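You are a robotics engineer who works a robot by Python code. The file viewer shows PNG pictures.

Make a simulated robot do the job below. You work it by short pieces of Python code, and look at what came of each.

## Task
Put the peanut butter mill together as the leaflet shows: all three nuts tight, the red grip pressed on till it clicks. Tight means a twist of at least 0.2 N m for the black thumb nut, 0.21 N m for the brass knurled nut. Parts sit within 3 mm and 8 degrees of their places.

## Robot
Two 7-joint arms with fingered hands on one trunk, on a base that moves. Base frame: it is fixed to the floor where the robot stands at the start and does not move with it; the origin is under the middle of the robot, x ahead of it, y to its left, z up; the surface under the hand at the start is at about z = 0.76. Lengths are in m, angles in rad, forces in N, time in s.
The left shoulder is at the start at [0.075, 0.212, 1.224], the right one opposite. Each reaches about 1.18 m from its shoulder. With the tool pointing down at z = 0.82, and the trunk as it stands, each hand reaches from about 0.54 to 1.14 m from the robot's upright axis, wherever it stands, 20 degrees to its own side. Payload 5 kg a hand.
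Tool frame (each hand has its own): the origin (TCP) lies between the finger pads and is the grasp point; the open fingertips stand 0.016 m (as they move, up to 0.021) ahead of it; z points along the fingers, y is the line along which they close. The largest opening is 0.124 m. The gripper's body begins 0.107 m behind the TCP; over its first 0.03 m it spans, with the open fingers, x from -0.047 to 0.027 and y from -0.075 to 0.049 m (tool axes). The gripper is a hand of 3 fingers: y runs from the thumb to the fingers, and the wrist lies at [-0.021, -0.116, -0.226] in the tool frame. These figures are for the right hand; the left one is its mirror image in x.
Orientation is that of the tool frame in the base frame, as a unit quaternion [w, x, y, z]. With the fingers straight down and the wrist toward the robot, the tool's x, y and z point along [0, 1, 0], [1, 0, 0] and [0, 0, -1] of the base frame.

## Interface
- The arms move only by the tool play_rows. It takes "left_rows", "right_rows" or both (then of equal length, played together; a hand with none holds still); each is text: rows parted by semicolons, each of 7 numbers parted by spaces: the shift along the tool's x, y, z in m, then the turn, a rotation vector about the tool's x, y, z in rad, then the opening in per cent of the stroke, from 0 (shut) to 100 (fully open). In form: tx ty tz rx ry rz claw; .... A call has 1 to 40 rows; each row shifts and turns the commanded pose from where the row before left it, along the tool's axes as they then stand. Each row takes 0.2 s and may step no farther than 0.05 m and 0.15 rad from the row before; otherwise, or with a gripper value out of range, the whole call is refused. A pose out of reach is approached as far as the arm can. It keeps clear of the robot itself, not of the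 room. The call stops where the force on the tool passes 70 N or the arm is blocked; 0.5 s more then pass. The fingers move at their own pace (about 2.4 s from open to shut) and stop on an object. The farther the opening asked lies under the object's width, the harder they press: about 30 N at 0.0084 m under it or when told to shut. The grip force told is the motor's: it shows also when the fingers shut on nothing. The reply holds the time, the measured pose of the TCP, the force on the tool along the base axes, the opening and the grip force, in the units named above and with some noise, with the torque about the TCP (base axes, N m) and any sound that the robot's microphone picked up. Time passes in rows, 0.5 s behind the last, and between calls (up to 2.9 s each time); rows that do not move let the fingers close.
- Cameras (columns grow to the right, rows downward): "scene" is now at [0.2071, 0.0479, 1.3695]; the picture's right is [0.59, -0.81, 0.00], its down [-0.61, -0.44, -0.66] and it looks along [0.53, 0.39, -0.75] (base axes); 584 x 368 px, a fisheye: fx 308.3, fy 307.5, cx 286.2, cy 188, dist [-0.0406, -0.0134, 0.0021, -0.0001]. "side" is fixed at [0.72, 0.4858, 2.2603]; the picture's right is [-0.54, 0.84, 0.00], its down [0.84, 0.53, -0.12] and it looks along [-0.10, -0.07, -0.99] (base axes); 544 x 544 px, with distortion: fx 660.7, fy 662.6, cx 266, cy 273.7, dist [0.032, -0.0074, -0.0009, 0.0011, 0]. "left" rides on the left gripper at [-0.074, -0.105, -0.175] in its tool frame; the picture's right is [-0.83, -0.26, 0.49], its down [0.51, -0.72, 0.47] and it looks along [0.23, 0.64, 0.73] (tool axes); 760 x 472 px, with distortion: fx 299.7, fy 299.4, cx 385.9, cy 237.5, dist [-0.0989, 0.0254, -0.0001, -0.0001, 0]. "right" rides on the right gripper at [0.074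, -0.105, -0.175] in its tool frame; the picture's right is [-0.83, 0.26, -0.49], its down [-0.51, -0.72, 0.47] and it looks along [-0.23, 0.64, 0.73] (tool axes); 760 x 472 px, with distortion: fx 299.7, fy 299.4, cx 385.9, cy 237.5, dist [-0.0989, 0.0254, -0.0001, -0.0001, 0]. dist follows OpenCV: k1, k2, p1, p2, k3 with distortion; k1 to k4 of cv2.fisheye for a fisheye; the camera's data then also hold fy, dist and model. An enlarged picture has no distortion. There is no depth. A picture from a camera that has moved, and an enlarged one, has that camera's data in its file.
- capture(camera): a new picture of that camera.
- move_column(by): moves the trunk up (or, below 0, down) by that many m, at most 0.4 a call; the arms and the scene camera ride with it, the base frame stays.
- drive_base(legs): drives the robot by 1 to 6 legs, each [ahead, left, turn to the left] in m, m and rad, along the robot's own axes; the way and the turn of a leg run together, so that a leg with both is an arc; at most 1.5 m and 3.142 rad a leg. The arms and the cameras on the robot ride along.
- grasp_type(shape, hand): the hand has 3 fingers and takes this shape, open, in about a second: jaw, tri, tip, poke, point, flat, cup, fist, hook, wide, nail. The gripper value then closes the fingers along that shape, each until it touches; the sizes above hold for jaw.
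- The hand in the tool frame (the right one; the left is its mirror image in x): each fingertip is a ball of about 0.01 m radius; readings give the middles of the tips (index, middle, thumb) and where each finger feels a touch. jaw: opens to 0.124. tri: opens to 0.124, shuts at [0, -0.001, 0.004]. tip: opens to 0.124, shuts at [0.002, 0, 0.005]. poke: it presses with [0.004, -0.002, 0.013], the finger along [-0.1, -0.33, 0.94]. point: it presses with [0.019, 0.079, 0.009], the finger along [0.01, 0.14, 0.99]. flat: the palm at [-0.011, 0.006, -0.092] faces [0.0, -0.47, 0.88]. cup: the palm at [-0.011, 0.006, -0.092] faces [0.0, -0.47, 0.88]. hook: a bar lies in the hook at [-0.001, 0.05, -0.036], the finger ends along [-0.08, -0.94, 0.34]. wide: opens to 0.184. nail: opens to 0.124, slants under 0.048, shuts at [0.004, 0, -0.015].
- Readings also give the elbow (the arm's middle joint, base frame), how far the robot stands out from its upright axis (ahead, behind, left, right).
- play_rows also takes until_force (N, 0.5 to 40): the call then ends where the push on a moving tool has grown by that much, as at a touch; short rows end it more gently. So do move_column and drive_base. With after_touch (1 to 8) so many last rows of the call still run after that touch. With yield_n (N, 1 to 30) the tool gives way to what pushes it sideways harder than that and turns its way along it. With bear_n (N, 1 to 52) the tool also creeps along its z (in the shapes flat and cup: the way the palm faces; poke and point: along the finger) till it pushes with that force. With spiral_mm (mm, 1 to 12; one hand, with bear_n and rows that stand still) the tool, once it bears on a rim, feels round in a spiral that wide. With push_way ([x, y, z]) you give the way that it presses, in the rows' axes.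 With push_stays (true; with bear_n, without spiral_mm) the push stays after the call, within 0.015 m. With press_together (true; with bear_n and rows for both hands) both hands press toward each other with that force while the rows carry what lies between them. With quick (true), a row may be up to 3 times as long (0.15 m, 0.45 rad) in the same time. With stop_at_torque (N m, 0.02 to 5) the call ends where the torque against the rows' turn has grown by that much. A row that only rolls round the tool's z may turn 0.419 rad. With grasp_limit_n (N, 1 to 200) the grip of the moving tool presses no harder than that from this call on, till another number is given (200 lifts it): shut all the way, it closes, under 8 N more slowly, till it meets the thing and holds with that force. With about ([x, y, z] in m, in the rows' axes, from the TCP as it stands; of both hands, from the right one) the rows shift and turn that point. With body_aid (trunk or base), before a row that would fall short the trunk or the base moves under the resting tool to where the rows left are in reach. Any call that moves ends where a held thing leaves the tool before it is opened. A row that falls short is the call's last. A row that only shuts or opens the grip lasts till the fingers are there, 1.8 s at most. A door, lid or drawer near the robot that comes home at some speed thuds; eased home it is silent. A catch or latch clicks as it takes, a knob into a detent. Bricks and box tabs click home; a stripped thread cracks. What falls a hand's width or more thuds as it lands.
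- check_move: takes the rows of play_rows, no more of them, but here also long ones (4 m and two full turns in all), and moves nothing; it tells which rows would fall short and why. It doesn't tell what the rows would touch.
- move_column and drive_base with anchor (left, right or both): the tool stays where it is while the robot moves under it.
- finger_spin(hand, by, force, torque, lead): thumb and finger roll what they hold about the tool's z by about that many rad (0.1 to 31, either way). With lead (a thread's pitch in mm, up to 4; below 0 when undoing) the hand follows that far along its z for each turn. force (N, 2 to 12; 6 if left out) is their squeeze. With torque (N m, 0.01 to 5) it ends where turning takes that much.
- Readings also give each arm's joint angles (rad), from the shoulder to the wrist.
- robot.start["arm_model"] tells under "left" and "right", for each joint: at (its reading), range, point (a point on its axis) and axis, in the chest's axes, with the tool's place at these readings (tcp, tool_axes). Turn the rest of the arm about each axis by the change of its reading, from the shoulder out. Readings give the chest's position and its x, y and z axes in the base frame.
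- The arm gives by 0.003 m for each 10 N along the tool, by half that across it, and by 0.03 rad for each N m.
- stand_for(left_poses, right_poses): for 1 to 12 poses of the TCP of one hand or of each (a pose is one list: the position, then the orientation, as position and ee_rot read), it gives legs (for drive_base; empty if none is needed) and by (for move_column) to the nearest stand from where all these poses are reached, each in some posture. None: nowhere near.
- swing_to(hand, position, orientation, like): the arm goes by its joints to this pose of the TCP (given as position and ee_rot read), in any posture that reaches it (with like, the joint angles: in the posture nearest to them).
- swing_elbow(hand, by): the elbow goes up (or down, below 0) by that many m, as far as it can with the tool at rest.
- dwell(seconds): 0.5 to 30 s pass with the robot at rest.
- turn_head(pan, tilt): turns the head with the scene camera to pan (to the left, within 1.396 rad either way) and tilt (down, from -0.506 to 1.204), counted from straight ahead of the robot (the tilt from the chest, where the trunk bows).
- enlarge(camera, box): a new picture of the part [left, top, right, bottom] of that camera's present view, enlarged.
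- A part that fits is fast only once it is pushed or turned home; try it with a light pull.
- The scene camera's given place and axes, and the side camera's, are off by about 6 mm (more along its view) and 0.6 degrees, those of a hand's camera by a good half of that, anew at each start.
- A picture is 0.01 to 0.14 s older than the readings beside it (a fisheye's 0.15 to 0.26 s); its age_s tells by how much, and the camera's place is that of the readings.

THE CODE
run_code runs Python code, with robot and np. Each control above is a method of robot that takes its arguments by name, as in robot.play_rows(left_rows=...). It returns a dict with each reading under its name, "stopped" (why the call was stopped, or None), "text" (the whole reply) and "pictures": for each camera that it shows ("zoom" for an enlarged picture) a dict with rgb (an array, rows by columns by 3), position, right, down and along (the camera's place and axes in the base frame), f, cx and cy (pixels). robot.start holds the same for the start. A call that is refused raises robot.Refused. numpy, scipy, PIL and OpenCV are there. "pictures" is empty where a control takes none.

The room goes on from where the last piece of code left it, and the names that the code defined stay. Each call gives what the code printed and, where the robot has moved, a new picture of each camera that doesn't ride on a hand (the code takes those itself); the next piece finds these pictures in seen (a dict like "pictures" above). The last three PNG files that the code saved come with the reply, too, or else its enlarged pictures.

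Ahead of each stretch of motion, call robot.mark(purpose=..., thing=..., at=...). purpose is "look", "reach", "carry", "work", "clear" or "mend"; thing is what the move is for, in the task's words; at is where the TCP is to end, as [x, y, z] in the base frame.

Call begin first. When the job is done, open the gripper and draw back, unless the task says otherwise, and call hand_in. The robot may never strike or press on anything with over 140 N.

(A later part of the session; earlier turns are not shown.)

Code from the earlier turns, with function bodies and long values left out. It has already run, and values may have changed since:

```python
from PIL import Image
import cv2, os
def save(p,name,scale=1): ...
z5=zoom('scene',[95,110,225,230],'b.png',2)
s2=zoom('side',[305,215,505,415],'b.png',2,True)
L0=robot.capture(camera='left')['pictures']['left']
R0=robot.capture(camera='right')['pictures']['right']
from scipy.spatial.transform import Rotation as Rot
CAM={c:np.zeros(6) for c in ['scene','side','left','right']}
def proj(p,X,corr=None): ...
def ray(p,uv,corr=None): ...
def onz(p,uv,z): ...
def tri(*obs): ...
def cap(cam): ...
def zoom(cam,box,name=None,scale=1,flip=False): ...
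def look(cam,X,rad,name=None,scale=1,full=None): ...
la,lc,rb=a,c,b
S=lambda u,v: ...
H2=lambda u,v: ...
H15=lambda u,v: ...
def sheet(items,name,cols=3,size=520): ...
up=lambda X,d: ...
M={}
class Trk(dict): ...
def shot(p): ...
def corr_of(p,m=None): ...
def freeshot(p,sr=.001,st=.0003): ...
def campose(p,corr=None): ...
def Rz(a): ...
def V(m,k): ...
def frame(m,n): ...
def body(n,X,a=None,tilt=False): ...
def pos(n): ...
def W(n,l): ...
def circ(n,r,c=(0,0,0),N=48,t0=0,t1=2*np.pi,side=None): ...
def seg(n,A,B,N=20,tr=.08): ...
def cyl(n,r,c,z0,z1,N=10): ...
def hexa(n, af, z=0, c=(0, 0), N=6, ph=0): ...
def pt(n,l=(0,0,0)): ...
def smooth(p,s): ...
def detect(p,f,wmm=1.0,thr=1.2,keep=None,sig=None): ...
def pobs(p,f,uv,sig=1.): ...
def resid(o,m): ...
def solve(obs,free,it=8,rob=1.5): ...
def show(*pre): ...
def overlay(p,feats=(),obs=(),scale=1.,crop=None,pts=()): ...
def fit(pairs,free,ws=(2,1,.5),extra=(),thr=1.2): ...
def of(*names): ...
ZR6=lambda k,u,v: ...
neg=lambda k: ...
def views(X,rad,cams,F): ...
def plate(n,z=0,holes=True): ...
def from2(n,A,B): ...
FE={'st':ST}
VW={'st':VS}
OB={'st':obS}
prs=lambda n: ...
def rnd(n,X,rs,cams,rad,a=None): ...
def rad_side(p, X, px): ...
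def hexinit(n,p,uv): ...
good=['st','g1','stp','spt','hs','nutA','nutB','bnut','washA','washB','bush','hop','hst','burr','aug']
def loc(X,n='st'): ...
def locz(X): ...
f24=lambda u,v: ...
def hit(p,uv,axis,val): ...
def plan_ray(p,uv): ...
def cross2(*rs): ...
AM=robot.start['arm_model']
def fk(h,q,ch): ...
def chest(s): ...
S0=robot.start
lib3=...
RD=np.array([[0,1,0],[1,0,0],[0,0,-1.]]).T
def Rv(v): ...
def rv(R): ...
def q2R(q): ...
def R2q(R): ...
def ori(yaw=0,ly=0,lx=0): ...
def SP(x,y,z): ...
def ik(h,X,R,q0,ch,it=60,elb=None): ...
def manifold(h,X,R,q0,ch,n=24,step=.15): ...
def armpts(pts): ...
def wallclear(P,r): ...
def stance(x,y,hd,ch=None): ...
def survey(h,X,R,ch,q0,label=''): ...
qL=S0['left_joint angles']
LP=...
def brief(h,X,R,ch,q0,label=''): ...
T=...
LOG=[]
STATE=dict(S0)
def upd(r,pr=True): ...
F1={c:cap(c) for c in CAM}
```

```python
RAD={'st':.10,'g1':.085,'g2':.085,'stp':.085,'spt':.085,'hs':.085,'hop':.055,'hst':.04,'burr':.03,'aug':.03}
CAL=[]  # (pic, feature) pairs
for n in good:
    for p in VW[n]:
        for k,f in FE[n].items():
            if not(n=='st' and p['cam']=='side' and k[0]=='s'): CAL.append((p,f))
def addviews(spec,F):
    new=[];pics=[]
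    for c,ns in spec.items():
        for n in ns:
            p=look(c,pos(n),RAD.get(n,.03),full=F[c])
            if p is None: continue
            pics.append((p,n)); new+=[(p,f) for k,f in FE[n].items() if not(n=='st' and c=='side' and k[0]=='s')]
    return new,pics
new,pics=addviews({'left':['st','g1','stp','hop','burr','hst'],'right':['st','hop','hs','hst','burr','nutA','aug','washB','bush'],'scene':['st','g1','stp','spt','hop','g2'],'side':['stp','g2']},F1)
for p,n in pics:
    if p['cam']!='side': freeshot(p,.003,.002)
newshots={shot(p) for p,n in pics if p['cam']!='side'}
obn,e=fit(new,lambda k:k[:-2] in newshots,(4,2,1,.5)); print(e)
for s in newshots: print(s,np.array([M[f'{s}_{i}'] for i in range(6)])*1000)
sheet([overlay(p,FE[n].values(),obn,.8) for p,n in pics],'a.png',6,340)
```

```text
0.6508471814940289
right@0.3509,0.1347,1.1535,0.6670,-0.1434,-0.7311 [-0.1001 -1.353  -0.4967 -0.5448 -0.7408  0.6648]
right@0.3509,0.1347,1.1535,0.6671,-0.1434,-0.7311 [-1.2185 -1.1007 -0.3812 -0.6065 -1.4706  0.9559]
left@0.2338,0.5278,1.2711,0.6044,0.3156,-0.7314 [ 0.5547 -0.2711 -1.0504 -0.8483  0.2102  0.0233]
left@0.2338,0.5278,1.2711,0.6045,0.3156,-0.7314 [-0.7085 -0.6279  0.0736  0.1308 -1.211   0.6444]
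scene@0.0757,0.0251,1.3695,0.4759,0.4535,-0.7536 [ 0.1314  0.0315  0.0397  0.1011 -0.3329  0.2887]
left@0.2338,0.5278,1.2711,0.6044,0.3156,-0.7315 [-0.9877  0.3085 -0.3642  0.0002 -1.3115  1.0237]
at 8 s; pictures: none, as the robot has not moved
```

```python
for k in [k for k in M if '@' in k]: M[k]=0.
def noshot(k): return '@' not in k
CAL+=new
CO=[detect(p,f,.5) for p,f in CAL[:-len(new)]]+obn
print(solve(CO,noshot,it=4))
CO=[detect(p,f,.5) for p,f in CAL]; print(solve(CO,noshot,it=3))
show('scene_','side_','left_','right_',*[n+'.' for n in good+['g2','pl','gk','stl','sp']])
```

```text
0.9752241181340828
0.9368241127974999
scene_0=0.0021(0.3)  scene_1=-0.0054(0.7)  scene_2=0.0008(0.8)  scene_3=0.0044(1.1)  scene_4=0.0046(1.3)  scene_5=-0.0035(1.3)
side_0=-0.0034(0.6)  side_1=0.0015(0.4)  side_2=-0.0086(1.1)  side_3=-0.0065(1.7)  side_4=0.0028(1.7)  side_5=0.0009(2.0)
left_0=0.0001(0.6)  left_1=-0.0078(0.6)  left_2=-0.0053(0.8)  left_3=-0.0039(1.6)  left_4=0.0028(1.6)  left_5=-0.0007(1.5)
right_0=-0.0035(0.6)  right_1=0.0032(0.6)  right_2=0.0034(0.8)  right_3=0.0009(1.3)  right_4=-0.0008(1.2)  right_5=0.0020(1.3)
st.x=0.5972(1.5)  st.y=0.4135(1.6)  st.z=0.8674(1.6)  st.a=0.3994(1.1)  st.sy=0.0660(0.1)  st.sh=0.0400(0.0)  st.sr=0.0029(0.0)  st.hr=0.0226(0.0)  st.x0=-0.0339(0.1)  st.x1=0.0498(0.1)  st.hy=0.0898(0.1)  st.th=0.0100(0.0)
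g1.x=0.4711(1.6)  g1.y=0.5384(1.7)  g1.z=0.7682(1.6)  g1.a=-1.1934(1.1)
stp.x=0.4445(1.7)  stp.y=0.6232(1.8)  stp.z=0.7723(1.6)  stp.a=-1.2335(1.2)
spt.x=0.5690(1.8)  spt.y=0.7869(2.0)  spt.z=0.7981(1.6)  spt.a=0.4001(1.2)
hs.x=0.7853(1.3)  hs.y=0.1656(1.4)  hs.z=0.7716(1.6)  hs.a=0.3298(1.1)
nutA.x=0.7520(1.4)  nutA.y=0.2801(1.5)  nutA.z=0.7803(1.6)  nutA.ro=0.0135(0.0)  nutA.ri=0.0034(0.0)
nutB.x=0.8761(1.3)  nutB.y=0.0766(1.3)  nutB.z=0.7804(1.6)  nutB.ro=0.0134(0.0)  nutB.ri=0.0033(0.0)
bnut.x=0.7903(1.1)  bnut.y=0.0165(1.2)  bnut.z=0.7809(1.6)  bnut.ro=0.0133(0.0)  bnut.ri=0.0040(0.0)
washA.x=0.8700(1.3)  washA.y=0.1485(1.4)  washA.z=0.7683(1.6)  washA.ro=0.0104(0.0)  washA.ri=0.0041(0.0)
washB.x=0.6784(1.1)  washB.y=0.0729(1.2)  washB.z=0.7686(1.6)  washB.ro=0.0104(0.0)  washB.ri=0.0042(0.0)
bush.x=0.8345(1.2)  bush.y=0.0682(1.3)  bush.z=0.7783(1.6)  bush.ro=0.0149(0.0)  bush.ri=0.0073(0.0)
hop.x=0.6585(1.3)  hop.y=0.2194(1.4)  hop.z=0.8104(1.6)  hop.ro=0.0449(0.1)  hop.ri=0.0418(0.1)
hst.x=0.7854(1.3)  hst.y=0.1656(1.4)  hst.z=0.8292(1.6)  hst.ro=0.0269(0.0)  hst.ri=0.0224(0.0)
burr.x=0.5740(1.2)  burr.y=0.1931(1.3)  burr.z=0.7795(1.6)  burr.a=1.9652(12.3)  burr.ro=0.0116(0.0)  burr.af=0.0135(0.0)
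aug.x=0.6369(1.2)  aug.y=0.1189(1.3)  aug.z=0.8115(1.6)  aug.a=-2.3659(13.8)  aug.ro=0.0112(0.0)  aug.af=0.0130(0.0)
g2.x=0.3608(1.8)  g2.y=0.7237(1.9)  g2.z=0.7755(1.6)  g2.a=0.3980(1.2)
pl.hr=0.0038(0.0)  pl.w1=0.0268(0.0)  pl.w2=0.0120(0.0)
gk.r=0.0224(0.0)
stl.r=0.0046(0.0)  stl.pr=0.0145(0.0)  stl.r2=0.0018(0.0)
sp.r=0.0190(0.1)
at 8 s; pictures: none, as the robot has not moved
```

```python
def refit(n,cams,F,free,ws=(2,1,.5),rad=None,feats=None,X=None,thr=1.2):
    VW[n]=views(pos(n) if X is None else X,rad or RAD.get(n,.04),cams,F); fs=list((feats or FE[n]).values())
    OB[n],e=fit([(p,f) for p in VW[n] for f in fs],free,ws,thr=thr); print(n,'res %.2f'%e); return [overlay(p,fs,OB[n],1.) for p in VW[n]]
M['dr.a']=M['st.a']+np.radians(49.5); M['dr.h']=.0343; M['dr.zb']=-.006; M['dr.y']+=.004; M['dr.z']-=.0015
for i,(A,B) in enumerate([((1,1),(1,-1)),((1,-1),(-1,-1)),((-1,-1),(-1,1)),((-1,1),(1,1))]):
    g=lambda s:(lambda m:s*m['dr.h'])
    FE['dr']['s%d'%i]=seg('dr',(g(A[0]),g(A[1]),'dr.zb'),(g(B[0]),g(B[1]),'dr.zb'),16)
ims=refit('dr',['side','scene','left'],F1,of('dr'),(1.5,1,.5),.055,thr=.6); show('dr.')
body('jar',tri((s2,S(752,319)),(z5,H2(950,358)),(lc,H15(336,229)))[0]); M.update({'jar.ro':.024,'jar.ri':.0205,'jar.rb':.027})
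FE['jar']['b']=cyl('jar','jar.rb',(0,0),-.040,-.018)
ims+=refit('jar',['side','scene','left'],F1,of('jar'),(1.5,1,.5),.045,X=up(pos('jar'),-.02),thr=.6); show('jar.')
sheet(ims,'a.png',3,640)
pr=look('right',SP(-.01,0,.78),.07,'b.png',2,F1['right']); pl=look('left',SP(-.01,0,.78),.07,'c.png',2,F1['left'])
```

```text
dr res 1.94
dr.x=0.4654(0.0)  dr.y=0.7461(0.0)  dr.z=0.7768(0.1)  dr.a=1.2498(1.0)  dr.ro=0.0331(0.0)  dr.ri=0.0296(0.0)  dr.h=0.0344(0.0)  dr.zb=-0.0069(0.1)
jar res 3.41
jar.x=0.6115(0.0)  jar.y=0.6725(0.0)  jar.z=0.8123(0.1)  jar.ro=0.0243(0.0)  jar.ri=0.0212(0.0)  jar.rb=0.0267(0.0)
at 15 s; pictures: a.png, b.png, c.png
```

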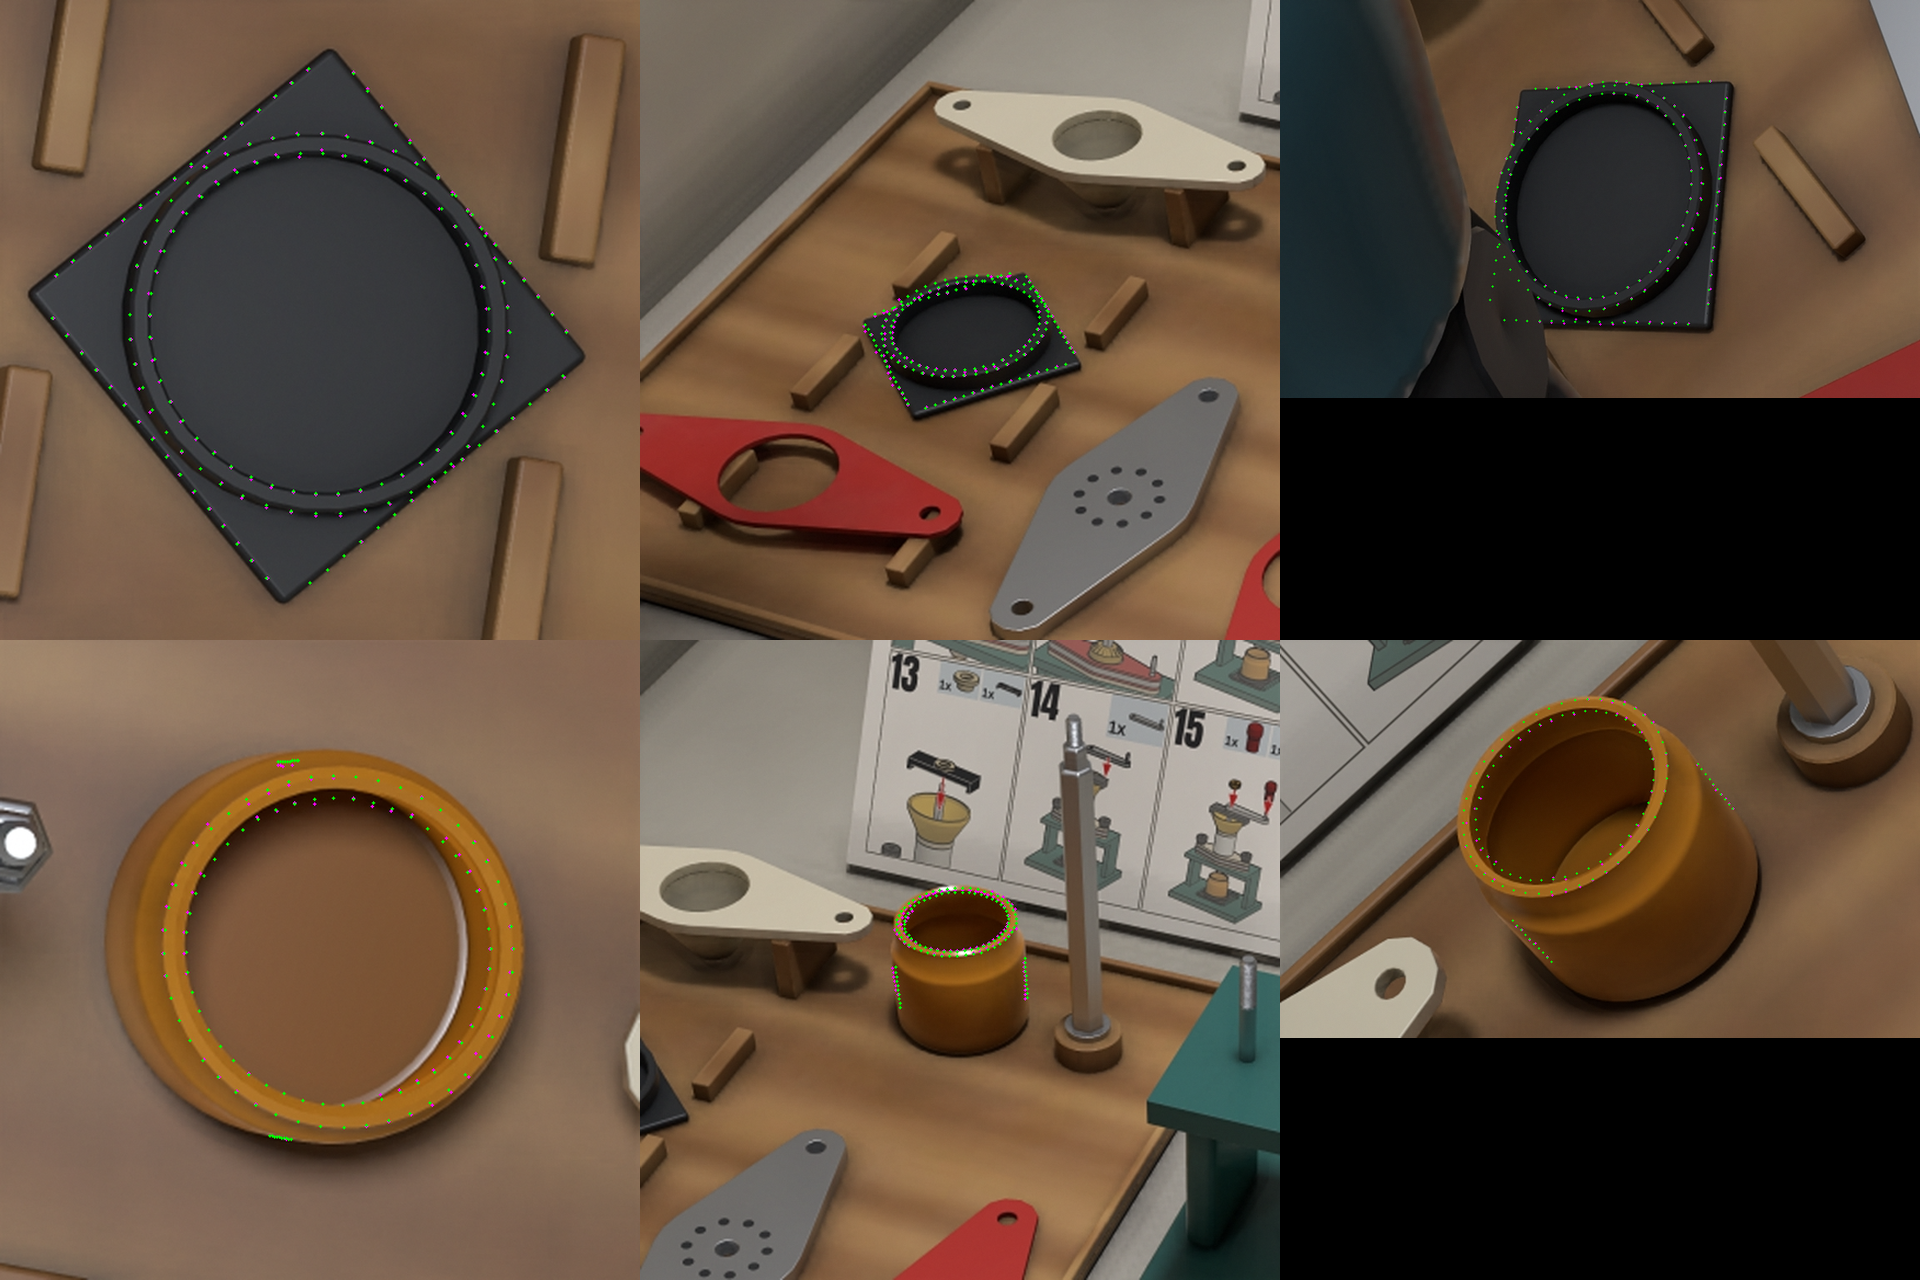

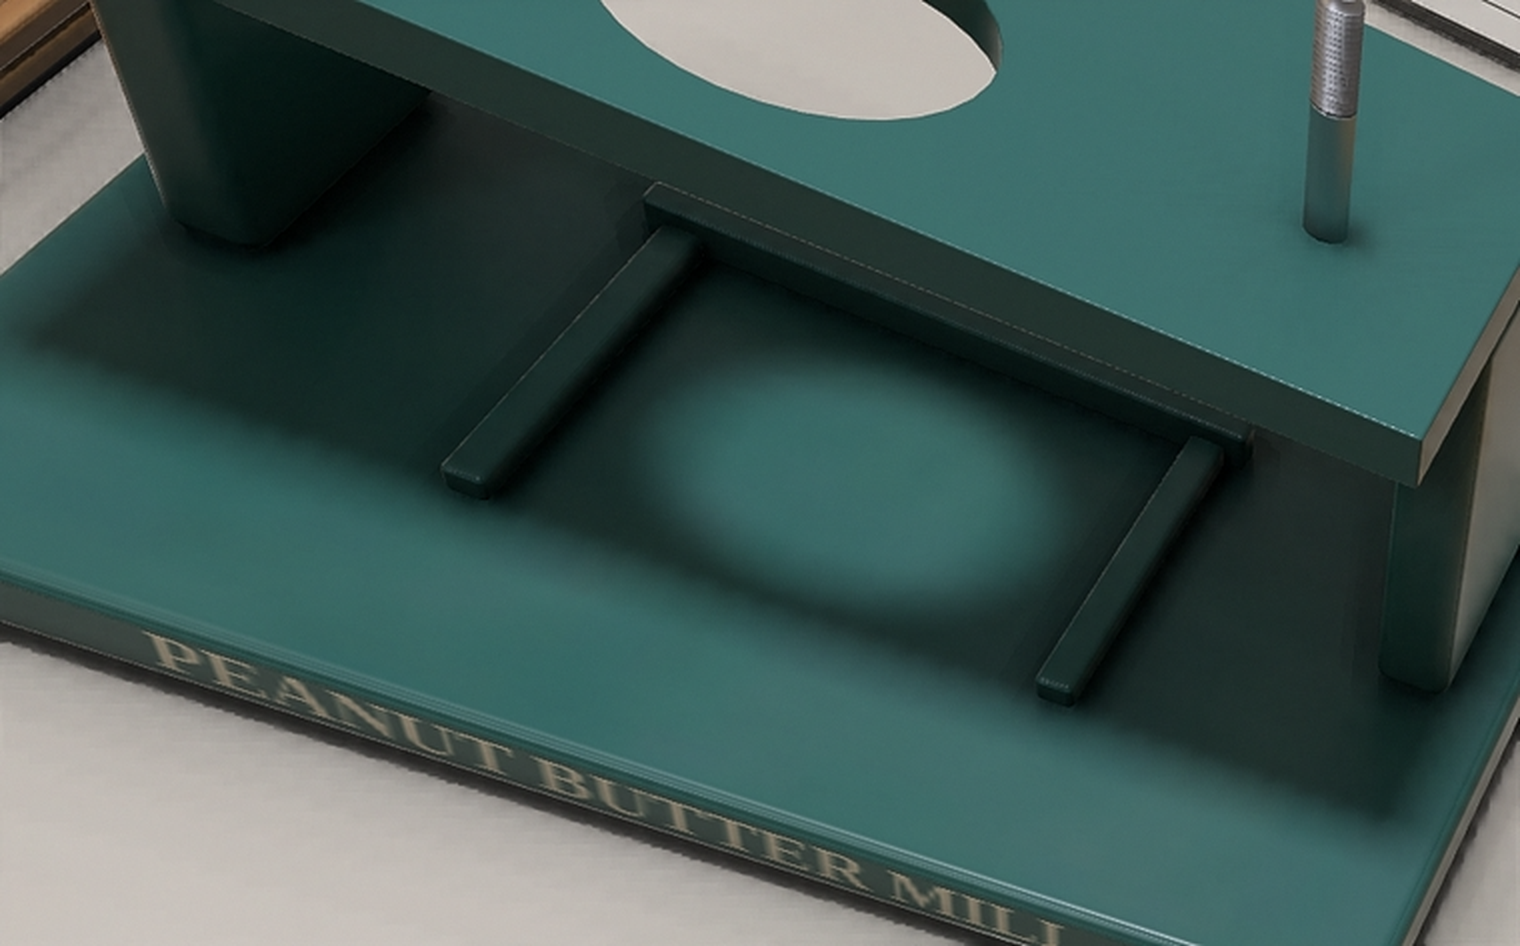

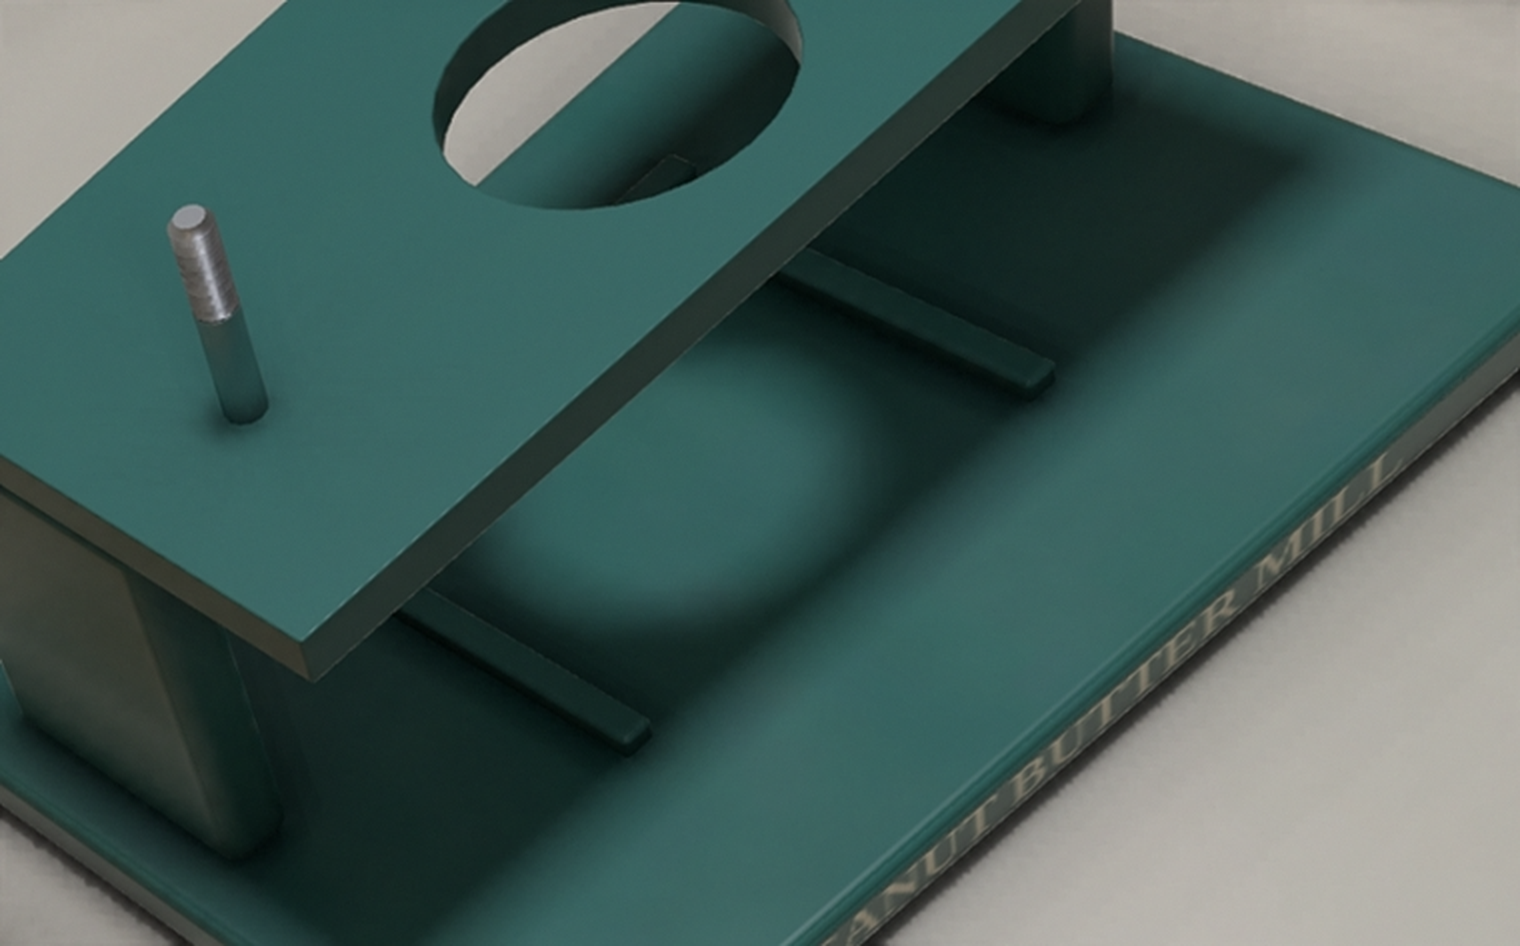

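```python
for k,o in {'railL front top':[(pr,H2(466,472)),(pl,H2(638,733))],'railR front top':[(pr,H2(1056,685)),(pl,H2(1042,376))],'legL':[(pr,H2(262,248)),(pl,H2(281,820))],'deck NL low':[(pl,H2(313,680))]}.items():
    if len(o)>1: X,e=tri(*o); print(k,locz(X),e*1000)
zr=.779
for uv in [(443,468),(487,477),(1037,682),(1075,690),(662,226),(702,236),(1192,435),(1222,447)]: print(uv,locz(onz(pr,H2(*uv),zr)))
print('deck low',hit(pl,H2(313,680),0,M['st.x0']),hit(pr,H2(1416,487),0,M['st.x0']))
print('rail foot',hit(pr,H2(1067,706),0,-.030),hit(pr,H2(484,499),0,-.030),'stop',hit(pr,H2(720,268),2,.775),hit(pr,H2(1247,468),2,.775))
M['jar.z']=.8145; M['jar.ro']=.025; M['jar.ri']=.022; M['jar.rb']=.0275; M['jar.x']-=.001
FE['jar']['b']=cyl('jar','jar.rb',(0,0),-.042,-.020)
OB['jar'],e=fit([(p,f) for p in VW['jar'] for k,f in FE['jar'].items() if not(k=='b' and p['cam']=='side')],of('jar'),(1.2,.8,.5),thr=.6); print(e); show('jar.')
sheet([overlay(p,FE['jar'].values(),OB['jar']) for p in VW['jar']],'a.png',3,600)
print(locz(pos('jar')),locz(pos('dr')),np.degrees(M['dr.a']-M['st.a']))
ps=VW['dr'][0]
for uv in [(63,172),(570,262),(535,460),(25,370),(37,168),(84,176),(541,257),(594,266),(509,458),(562,463),(50,372)]: print(uv,locz(onz(ps,np.array(uv)*544/640,.772))-locz(pos('dr')))
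```

```text
railL front top [-0.0291  0.0391  0.7795] [0.5812 0.5812]
railR front top [-0.0291 -0.0396  0.7792] [0.3998 0.3998]
legL [0.0025 0.0794 0.7758] [0.5611 0.5611]
(443, 468) [-0.0288  0.0418  0.779 ]
(487, 477) [-0.0275  0.037   0.779 ]
(1037, 682) [-0.0292 -0.0371  0.779 ]
(1075, 690) [-0.0281 -0.0422  0.779 ]
(662, 226) [0.0368 0.0423 0.779 ]
(702, 236) [0.0381 0.0373 0.779 ]
(1192, 435) [ 0.0375 -0.0365  0.779 ]
(1222, 447) [ 0.0375 -0.0414  0.779 ]
deck low [-0.0339  0.0898  0.858 ] [-0.0339 -0.0903  0.8583]
rail foot [-0.03   -0.0417  0.7766] [-0.03    0.0366  0.7767] stop [0.0366 0.0346 0.775 ] [ 0.0389 -0.0451  0.775 ]
1.7363570446410985
jar.x=0.6107(0.0)  jar.y=0.6728(0.0)  jar.z=0.8135(0.1)  jar.ro=0.0250(0.0)  jar.ri=0.0220(0.0)  jar.rb=0.0272(0.1)
[0.1133 0.2336 0.8135] [0.0079 0.3577 0.7768] 48.72391540564669
(63, 172) [-0.0187 -0.047  -0.0048]
(570, 262) [-0.0188  0.0427 -0.0048]
(535, 460) [ 0.0164  0.0417 -0.0048]
(25, 370) [ 0.0167 -0.0483 -0.0048]
(37, 168) [-0.0185 -0.0516 -0.0048]
(84, 176) [-0.0186 -0.0433 -0.0048]
(541, 257) [-0.0188  0.0376 -0.0048]
(594, 266) [-0.0189  0.0469 -0.0048]
(509, 458) [ 0.0169  0.0372 -0.0048]
(562, 463) [ 0.0161  0.0464 -0.0048]
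(50, 372) [ 0.0163 -0.0439 -0.0048]
at 15 s; pictures: a.png
```

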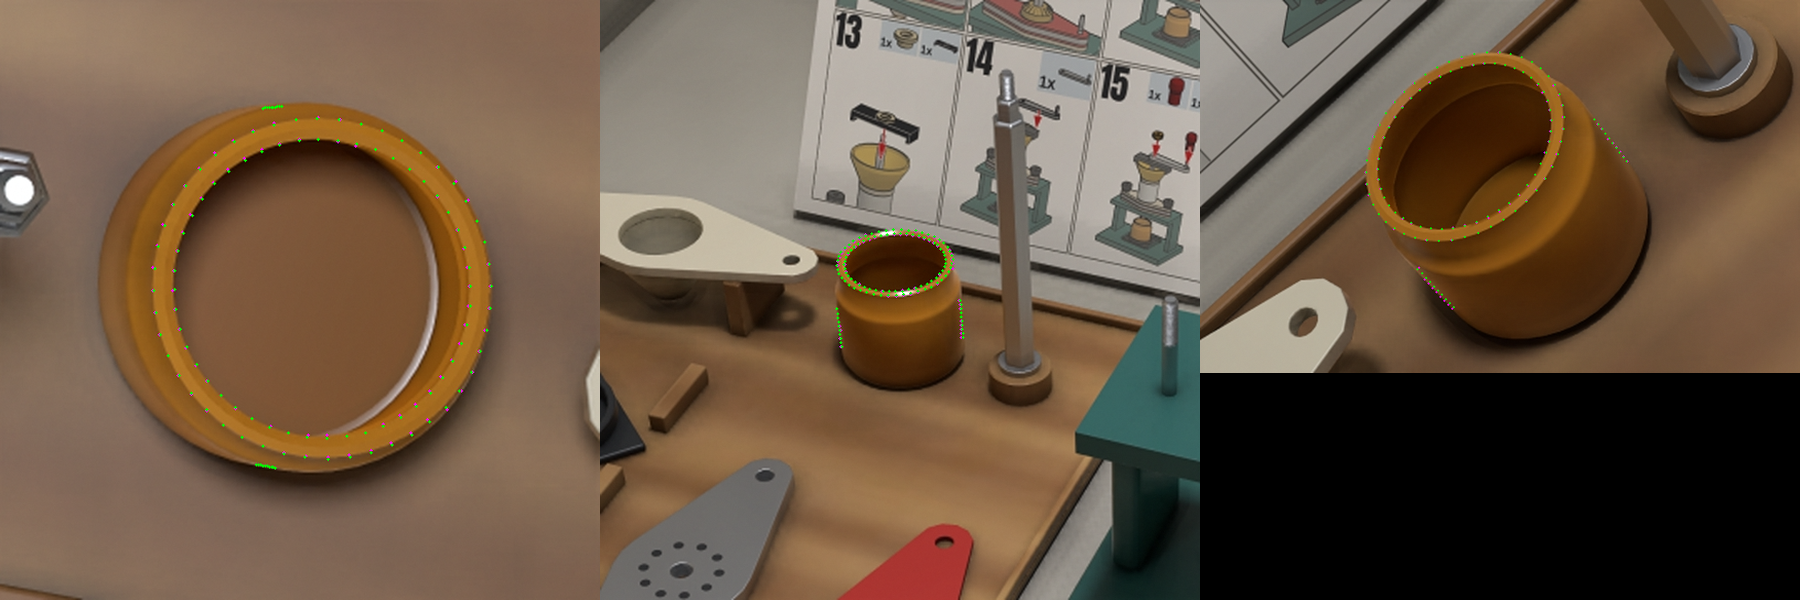

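```python
lib4=r'''
MNT={}
def toolof(p):
    campose(p); Rm,tm=MNT[p['cam']]; R=p['_R']@Rm.T
    return np.array(p['position'])-R@tm,R
def tool(h): return toolof(cap(h))
CLAW={'left':100.,'right':100.}
def plan(h,wps,v=.2,w=.6,start=None,sm=.4,n=None):
    """wps: (pos,R or None,dict(claw,v,w))"""
    x,R=start or tool(h); xs=[x]; qs=[Rot.from_matrix(R).as_quat()]; cl=[CLAW[h]]; c=CLAW[h]; x0,R0_=x,R; dt=.02
    for wp in wps:
        X=np.array(wp[0],float) if wp[0] is not None else x; Q=wp[1] if len(wp)>1 and wp[1] is not None else R; o=wp[2] if len(wp)>2 else {}
        c=o.get('claw',c); d=rv(R.T@Q); T=max(np.linalg.norm(X-x)/o.get('v',v),np.linalg.norm(d)/o.get('w',w),o.get('t',dt)); N=int(np.ceil(T/dt))
        for s in np.arange(1,N+1)/N:
            xs.append(x+(X-x)*s); q=Rot.from_matrix(R@Rv(d*s)).as_quat(); qs.append(q*np.sign(q@qs[-1])); cl.append(c)
        x,R=X,Q
    k=max(1,int(sm/dt)); A=np.hstack([np.array(xs),np.array(qs)]); A=np.vstack([[A[0]]*(k-1),A,[A[-1]]*(k-1)])
    A=np.stack([np.convolve(A[:,j],np.ones(k)/k,'valid') for j in range(7)],1); cl=[cl[1]]*(k//2)+cl+[cl[-1]]*k
    n=n or max(1,int(np.ceil((len(A)-1)/10))); out=[]
    for s in np.arange(1,n+1)/n*(len(A)-1):
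        i=min(int(s),len(A)-2); a_=A[i]+(A[i+1]-A[i])*(s-i); out.append((a_[:3],Rot.from_quat(a_[3:]).as_matrix(),cl[int(round(s))]))
    out[-1]=(x,R,c)
    return (x0,R0_),out
def torows(pl):
    (x,R),out=pl; rows=[]
    for X,Q,c in out:
        rows.append(' '.join('%.6f'%v for v in np.r_[R.T@(X-x),rv(R.T@Q)])+' %.2f'%c); x,R=X,Q
    return '; '.join(rows)
def sim(h,pl):
    q=np.array(STATE[h+'_joint angles']); ch=chest(STATE); cl=[];mg=[]
    for X,Q,c in pl[1]:
        q,e,m_,pts=ik(h,X,Q,q,ch,it=10); cl.append(wallclear(*armpts(pts))); mg.append(m_)
    print('sim rows',len(pl[1]),'q',q.round(2),'minmargin',np.min(mg,0).round(2),'elb',locz(pts[3]).round(2),'clr',np.min(cl,0).round(3))
def check(h,pl): sim(h,pl); print(robot.check_move(**{h+'_rows':torows(pl)})['text'])
def angs(R):
    l=(Rz(M['st.a']).T@R); yaw=np.degrees(np.arctan2(l[1,1],l[0,1])); d=ori(yaw).T@R
    return np.array([yaw,np.degrees(np.arcsin(-d[0,2])),np.degrees(np.arcsin(-d[2,1]))])
def rep(h,r=None):
    s=STATE; x,R=tool(h); Rs=Rz(M['st.a']); pts=fk(h,s[h+'_joint angles'],chest(s))[2]
    print(h,'t',s['t'],'at',locz(x),'ang',angs(R).round(2),'F',(np.array(s[h+'_contact_force'])@Rs).round(1),'T',(np.array(s[h+'_ft_torque'])@Rs).round(2),'gap',s[h+'_finger_gap'],'grip',s[h+'_grasp_force'])
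    print('   tips',s[h+'_fingertips'],'q',s[h+'_joint angles'],'elb',locz(np.array(s[h+'_elbow'])).round(2),'clr',wallclear(*armpts(pts)).round(3))
    RD_LOG.append((h,np.array(s[h+'_position']),q2R(s[h+'_ee_rot']),x,R))
    if r is not None:
        known=('t:','left_','right_','trunk travel','robot x','stands out','chest ','head pan')
        for l in r['text'].split('\n'):
            if not l.startswith(known) or 'touch' in l or 'mean' in l: print('   !',l)
    return x,R
RD_LOG=[]
def play(h,pl,**kw):
    r=upd(robot.play_rows(**{h+'_rows':torows(pl)},**kw),False); CLAW[h]=pl[1][-1][2]; rep(h,r); return r
def go(h,wps,v=.2,w=.6,sm=.4,start=None,**kw): return play(h,plan(h,wps,v,w,start,sm),**kw)
def rows(h,s,**kw):
    r=upd(robot.play_rows(**{h+'_rows':s},**kw),False); CLAW[h]=float(s.strip(' ;').split()[-1]); rep(h,r); return r
def grip(h,c,n=1,**kw): return rows(h,'; '.join(['0 0 0 0 0 0 %.1f'%c]*n),**kw)
def mark(purpose,thing,at): robot.mark(purpose=purpose,thing=thing,at=[round(float(v),4) for v in at])
def pinch(h):
    t=np.array(STATE[h+'_fingertips']); return (t[0]+t[2])/2 if STATE[h+'_shape'] in('tip','nail') else ((t[0]+t[1])/2+t[2])/2
'''
exec(lib4)
for h,pics_ in [('left',[(L0,S0),(F1['left'],LOG[0]),(F1['left'],LOG[1])]),('right',[(R0,S0),(F1['right'],LOG[0]),(F1['right'],LOG[1])])]:
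    Rs=[];ts=[]
    for p,s in pics_:
        campose(p); Rt=q2R(s[h+'_ee_rot']); Rs.append(Rt.T@p['_R']); ts.append(Rt.T@(p['position']-np.array(s[h+'_position'])))
    MNT[h]=(Rot.from_matrix(Rs).mean().as_matrix(),np.mean(ts,0)); print(h,MNT[h],np.array(ts))
Mi=np.diag([-1,1,1.]); Rm=Rot.from_matrix([MNT['right'][0],Mi@MNT['left'][0]@Mi]).mean().as_matrix(); tm=np.array([.074,-.105,-.175])
MNT['right']=(Rm,tm); MNT['left']=(Mi@Rm@Mi,Mi@tm)
rep('left');rep('right')
ZF=.7655
ydr=np.degrees(M['dr.a']-M['st.a'])-90+13
Rg=ori(ydr,-30); G=pos('dr').copy(); G[2]=ZF+.0115
pl=plan('left',[(up(G,.06)-Rg@[0,0,.01],Rg,{'claw':66})]); check('left',pl)
```

```text
left (array([[-0.8309,  0.5058,  0.232 ],
       [-0.2598, -0.7213,  0.642 ],
       [ 0.492 ,  0.4732,  0.7307]]), array([-0.0747, -0.1063, -0.1744])) [[-0.0752 -0.105  -0.1754]
 [-0.0745 -0.1065 -0.1742]
 [-0.0745 -0.1073 -0.1737]]
right (array([[-0.8299, -0.5076, -0.2316],
       [ 0.262 , -0.7211,  0.6414],
       [-0.4926,  0.4716,  0.7314]]), array([ 0.0752, -0.1046, -0.1764])) [[ 0.0766 -0.1044 -0.1761]
 [ 0.0738 -0.1053 -0.1773]
 [ 0.0753 -0.1043 -0.1758]]
left t 2.9 at [-0.1698  0.2905  1.096 ] ang [-15.12   0.05  -0.02] F [-0.   0.7 -1.2] T [-0.02  0.04  0.  ] gap 0.1162 grip 0.1
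   tips [[-0.0008, 0.0709, 0.0027], [0.0122, -0.0041, -0.0543], [-0.0003, -0.0718, 0.0019]] q [0.442, 1.101, 0.702, 2.037, 1.23, -1.682, 0.141] elb [-0.59  0.45  1.03] clr [0.061 0.619 0.385]
right t 2.9 at [-0.2533 -0.26    0.9785] ang [-15.12   0.03  -0.01] F [1.2 0.1 0.6] T [-0.   -0.01  0.01] gap 0.1238 grip 0.1
   tips [[0.0091, 0.0714, 0.0051], [-0.0162, 0.0721, 0.0054], [-0.0001, -0.0728, 0.0023]] q [0.834, -0.41, -0.386, 2.225, -0.541, -2.011, 0.033] elb [-0.6  -0.22  0.83] clr [0.682 0.13  0.295]
sim rows 10 q [ 0.52  1.04  0.12  1.69  0.72 -1.02 -0.3 ] minmargin [1.55 1.44 1.87 0.48 1.65 0.34 2.7 ] elb [-0.57  0.43  0.99] clr [0.048 0.614 0.203]
every row is in reach
left fingertips at the last pose, as now bent (base frame): [[0.537, 0.736, 0.843], [0.459, 0.726, 0.902], [0.394, 0.75, 0.845]]
at 17 s; pictures: scene, side
```

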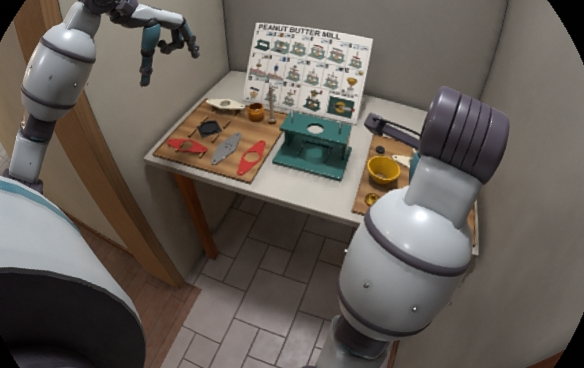

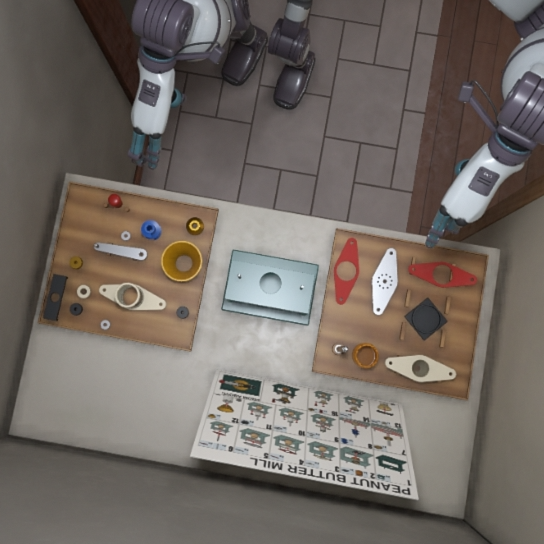

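```python
mark('reach','drip tray',G)
r=play('left',pl); print('target',locz(pl[1][-1][0]))
F={c:cap(c) for c in CAM}; save(F['left'],'a.png',1.5)
p1=look('left',pos('dr'),.06,full=F['left']); x,R=tool('left')
p2=look('scene',x,.10,full=F['scene']); p3=look('side',x,.10,full=F['side'])
tp=[x+R@t for t in STATE['left_fingertips']]
sheet([overlay(p1,FE['dr'].values(),pts=tp),overlay(p2,pts=tp),overlay(p3,pts=tp)],'b.png',3,660)
```

```text
left t 20.0 at [0.0063 0.354  0.8458] ang [-28.09 -29.81  -0.05] F [ 0.4 -0.6 -0.4] T [-0.   -0.06  0.01] gap 0.0819 grip 0.3
   tips [[0.0009, 0.0498, 0.0045], [0.0132, -0.0041, -0.0579], [0.0004, -0.0516, 0.0041]] q [0.527, 1.037, 0.119, 1.682, 0.717, -1.021, -0.305] elb [-0.57  0.42  0.99] clr [0.05  0.614 0.202]
   ! left joints allow a turn about the tool's z of: [3.142, -4.189]
target [0.0055 0.3533 0.8457]
at 20 s; pictures: scene, side, a.png, b.png
```

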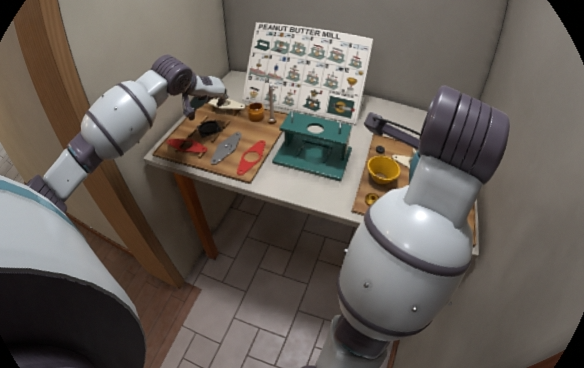

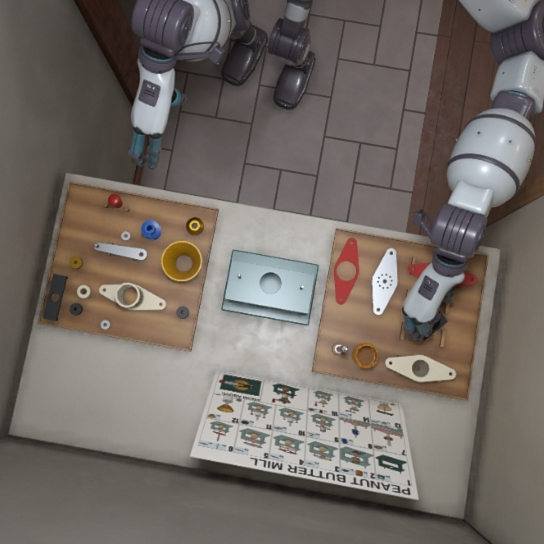

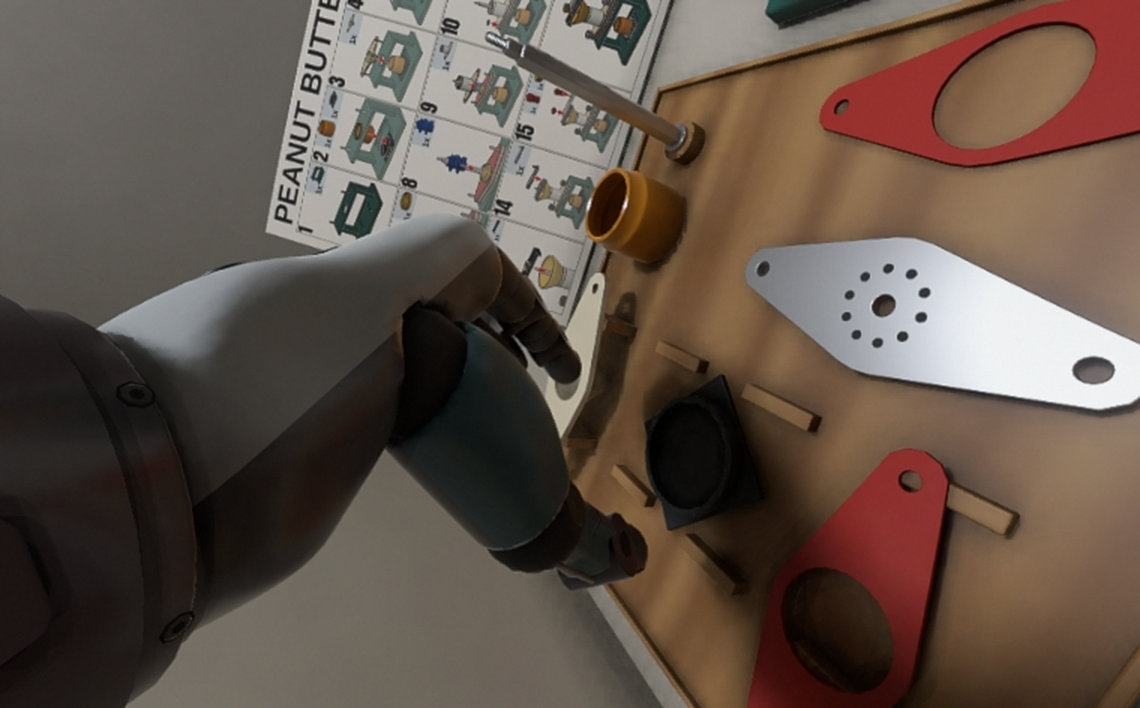

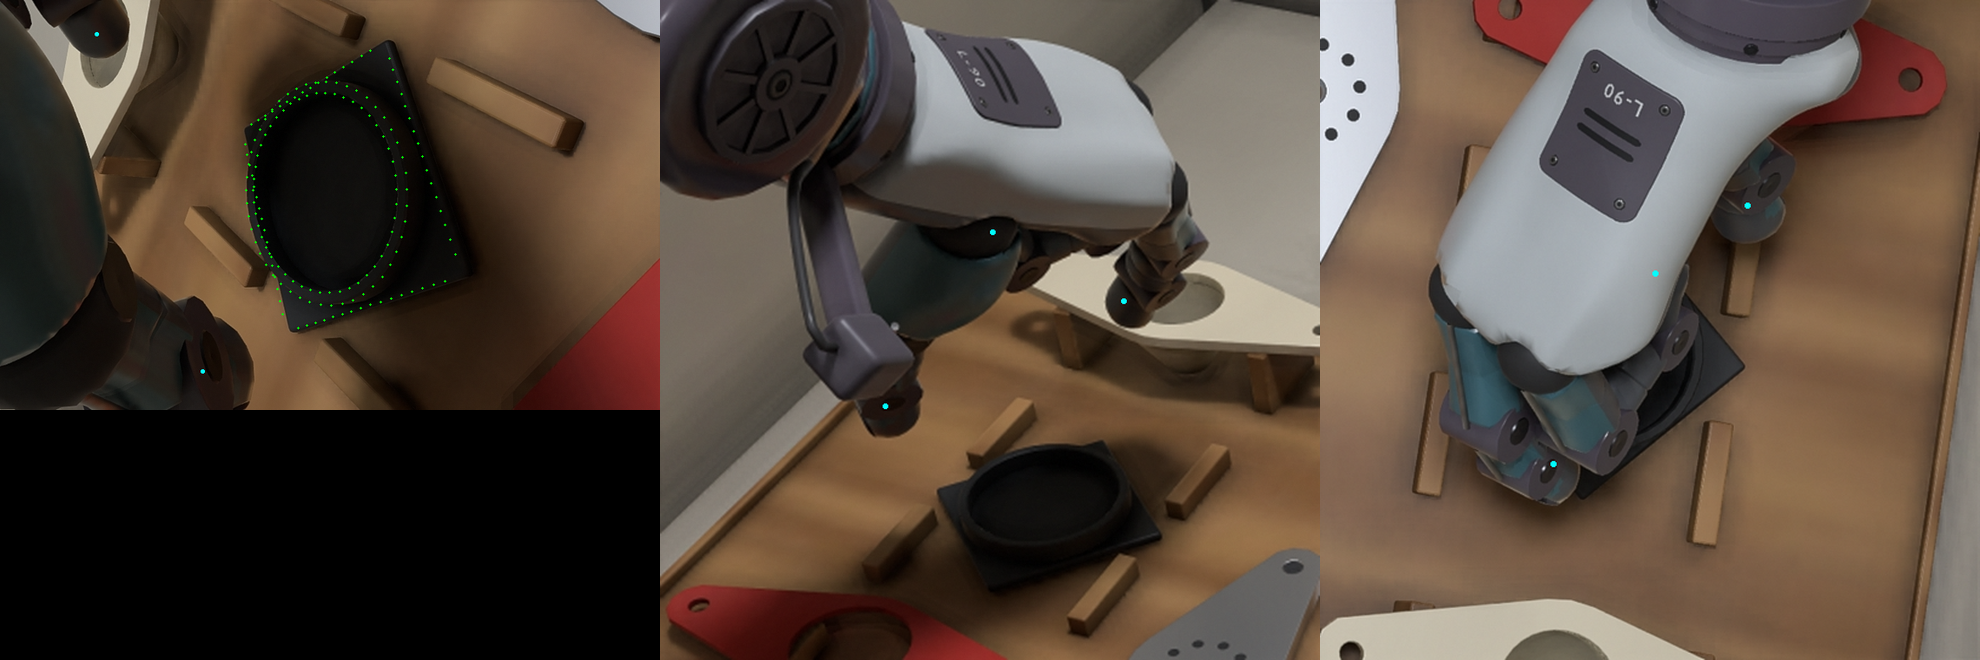

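```python
def calib(spec,F,ws=(2,1,.5),name=None,cols=4,size=480):
    global CO
    new,pics=addviews(spec,F); sh=set()
    for p,n in pics:
        if p['cam']!='side': freeshot(p,.003,.002); sh.add(shot(p))
    obn,e=fit(new,lambda k:k[:-2] in sh,ws); print('new res',round(e,2))
    for s in sh: print(s[:6],np.array([M[f'{s}_{i}'] for i in range(6)])*1000)
    if name: sheet([overlay(p,FE[n].values(),obn,1.) for p,n in pics],name,cols,size)
    return obn
def shot(p):
    if 'shot' not in p:
        for s,(c,x_,a_) in SHOTS.items():
            if c==p['cam'] and np.abs(x_-p['position']).max()<.00025 and np.abs(a_-p['along']).max()<.00035 : p['shot']=s; break
        else:
            p['shot']='%s@%d'%(p['cam'],len(SHOTS)); SHOTS[p['shot']]=(p['cam'],np.array(p['position']),np.array(p['along']))
    return p['shot']
SHOTS={}
for k in [k for k in M if '@' in k]: del M[k]
for o in CO: o['p'].pop('shot',None)
def rebundle(sr=.0004,st=.0002,it=3):
    for o in CO:
        if o['p']['cam']!='side': freeshot(o['p'],sr,st)
    print('bundle',solve(CO,lambda k:True,it=it)); show('scene_','side_','left_','right_','st.')
obn=calib({'left':['g1','stp','g2']},F,name='a.png',cols=3,size=660)
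CO+=obn; rebundle()
for s in SHOTS:
    if s+'_0' in M: print(s,np.array([M[f'{s}_{i}'] for i in range(6)])*1000)
tz=[look('left',t,.022,full=F['left']) for t in (tp[0],tp[2])]+[look('left',W('g1',[0,.06,0]),.02,full=F['left']),look('left',W('g2',[0,-.06,0]),.02,full=F['left']),look('left',W('stp',[0,-.06,0]),.02,full=F['left']),look('left',SP(.108,.173,.9),.03,full=F['left'])]
def bright(p,g=.6): return Image.fromarray((255*(p['rgb']/255.)**g).astype(np.uint8))
sheet([bright(p) for p in tz],'b.png',3,660)
```

```text
new res 1.62
left@0 [ 0.3919  0.9498 -4.6398  0.2228  1.7734  0.5184]
bundle 0.6508868399729308
scene_0=0.0022(0.5)  scene_1=-0.0051(0.7)  scene_2=0.0010(0.8)  scene_3=0.0058(0.8)  scene_4=0.0066(0.8)  scene_5=-0.0047(1.1)
side_0=-0.0040(0.6)  side_1=-0.0015(0.5)  side_2=-0.0087(0.9)  side_3=-0.0037(1.1)  side_4=0.0011(1.3)  side_5=-0.0004(0.9)
left_0=0.0002(0.6)  left_1=-0.0075(0.6)  left_2=-0.0068(0.7)  left_3=-0.0020(0.6)  left_4=0.0028(0.9)  left_5=-0.0006(1.2)
right_0=-0.0042(0.7)  right_1=0.0048(0.6)  right_2=0.0034(0.8)  right_3=0.0016(0.6)  right_4=0.0006(0.8)  right_5=0.0026(1.1)
st.x=0.5973(1.2)  st.y=0.4116(0.6)  st.z=0.8662(0.7)  st.a=0.3999(1.0)  st.sy=0.0661(0.0)  st.sh=0.0400(0.0)  st.sr=0.0029(0.0)  st.hr=0.0226(0.0)  st.x0=-0.0339(0.1)  st.x1=0.0499(0.1)  st.hy=0.0899(0.1)  st.th=0.0100(0.0)
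left@0 [-0.2993 -0.0142 -0.9366  0.0102  0.1215 -0.1204]
scene@1 [ 0.1312  0.1609 -0.1519  0.1028 -0.0401  0.064 ]
left@2 [ 0.4499  0.0507  0.5746 -0.3233  0.0697 -0.0048]
right@3 [ 0.4184  0.6897  0.2442  0.2754  0.1702 -0.0864]
left@4 [-0.149  -0.111   0.2938  0.3005 -0.1734  0.1213]
right@5 [-0.4608 -0.6416 -0.2104 -0.2649 -0.1665  0.1031]
scene@6 [-0.1239 -0.1775  0.1552 -0.0935  0.0506 -0.0714]
at 20 s; pictures: a.png, b.png
```

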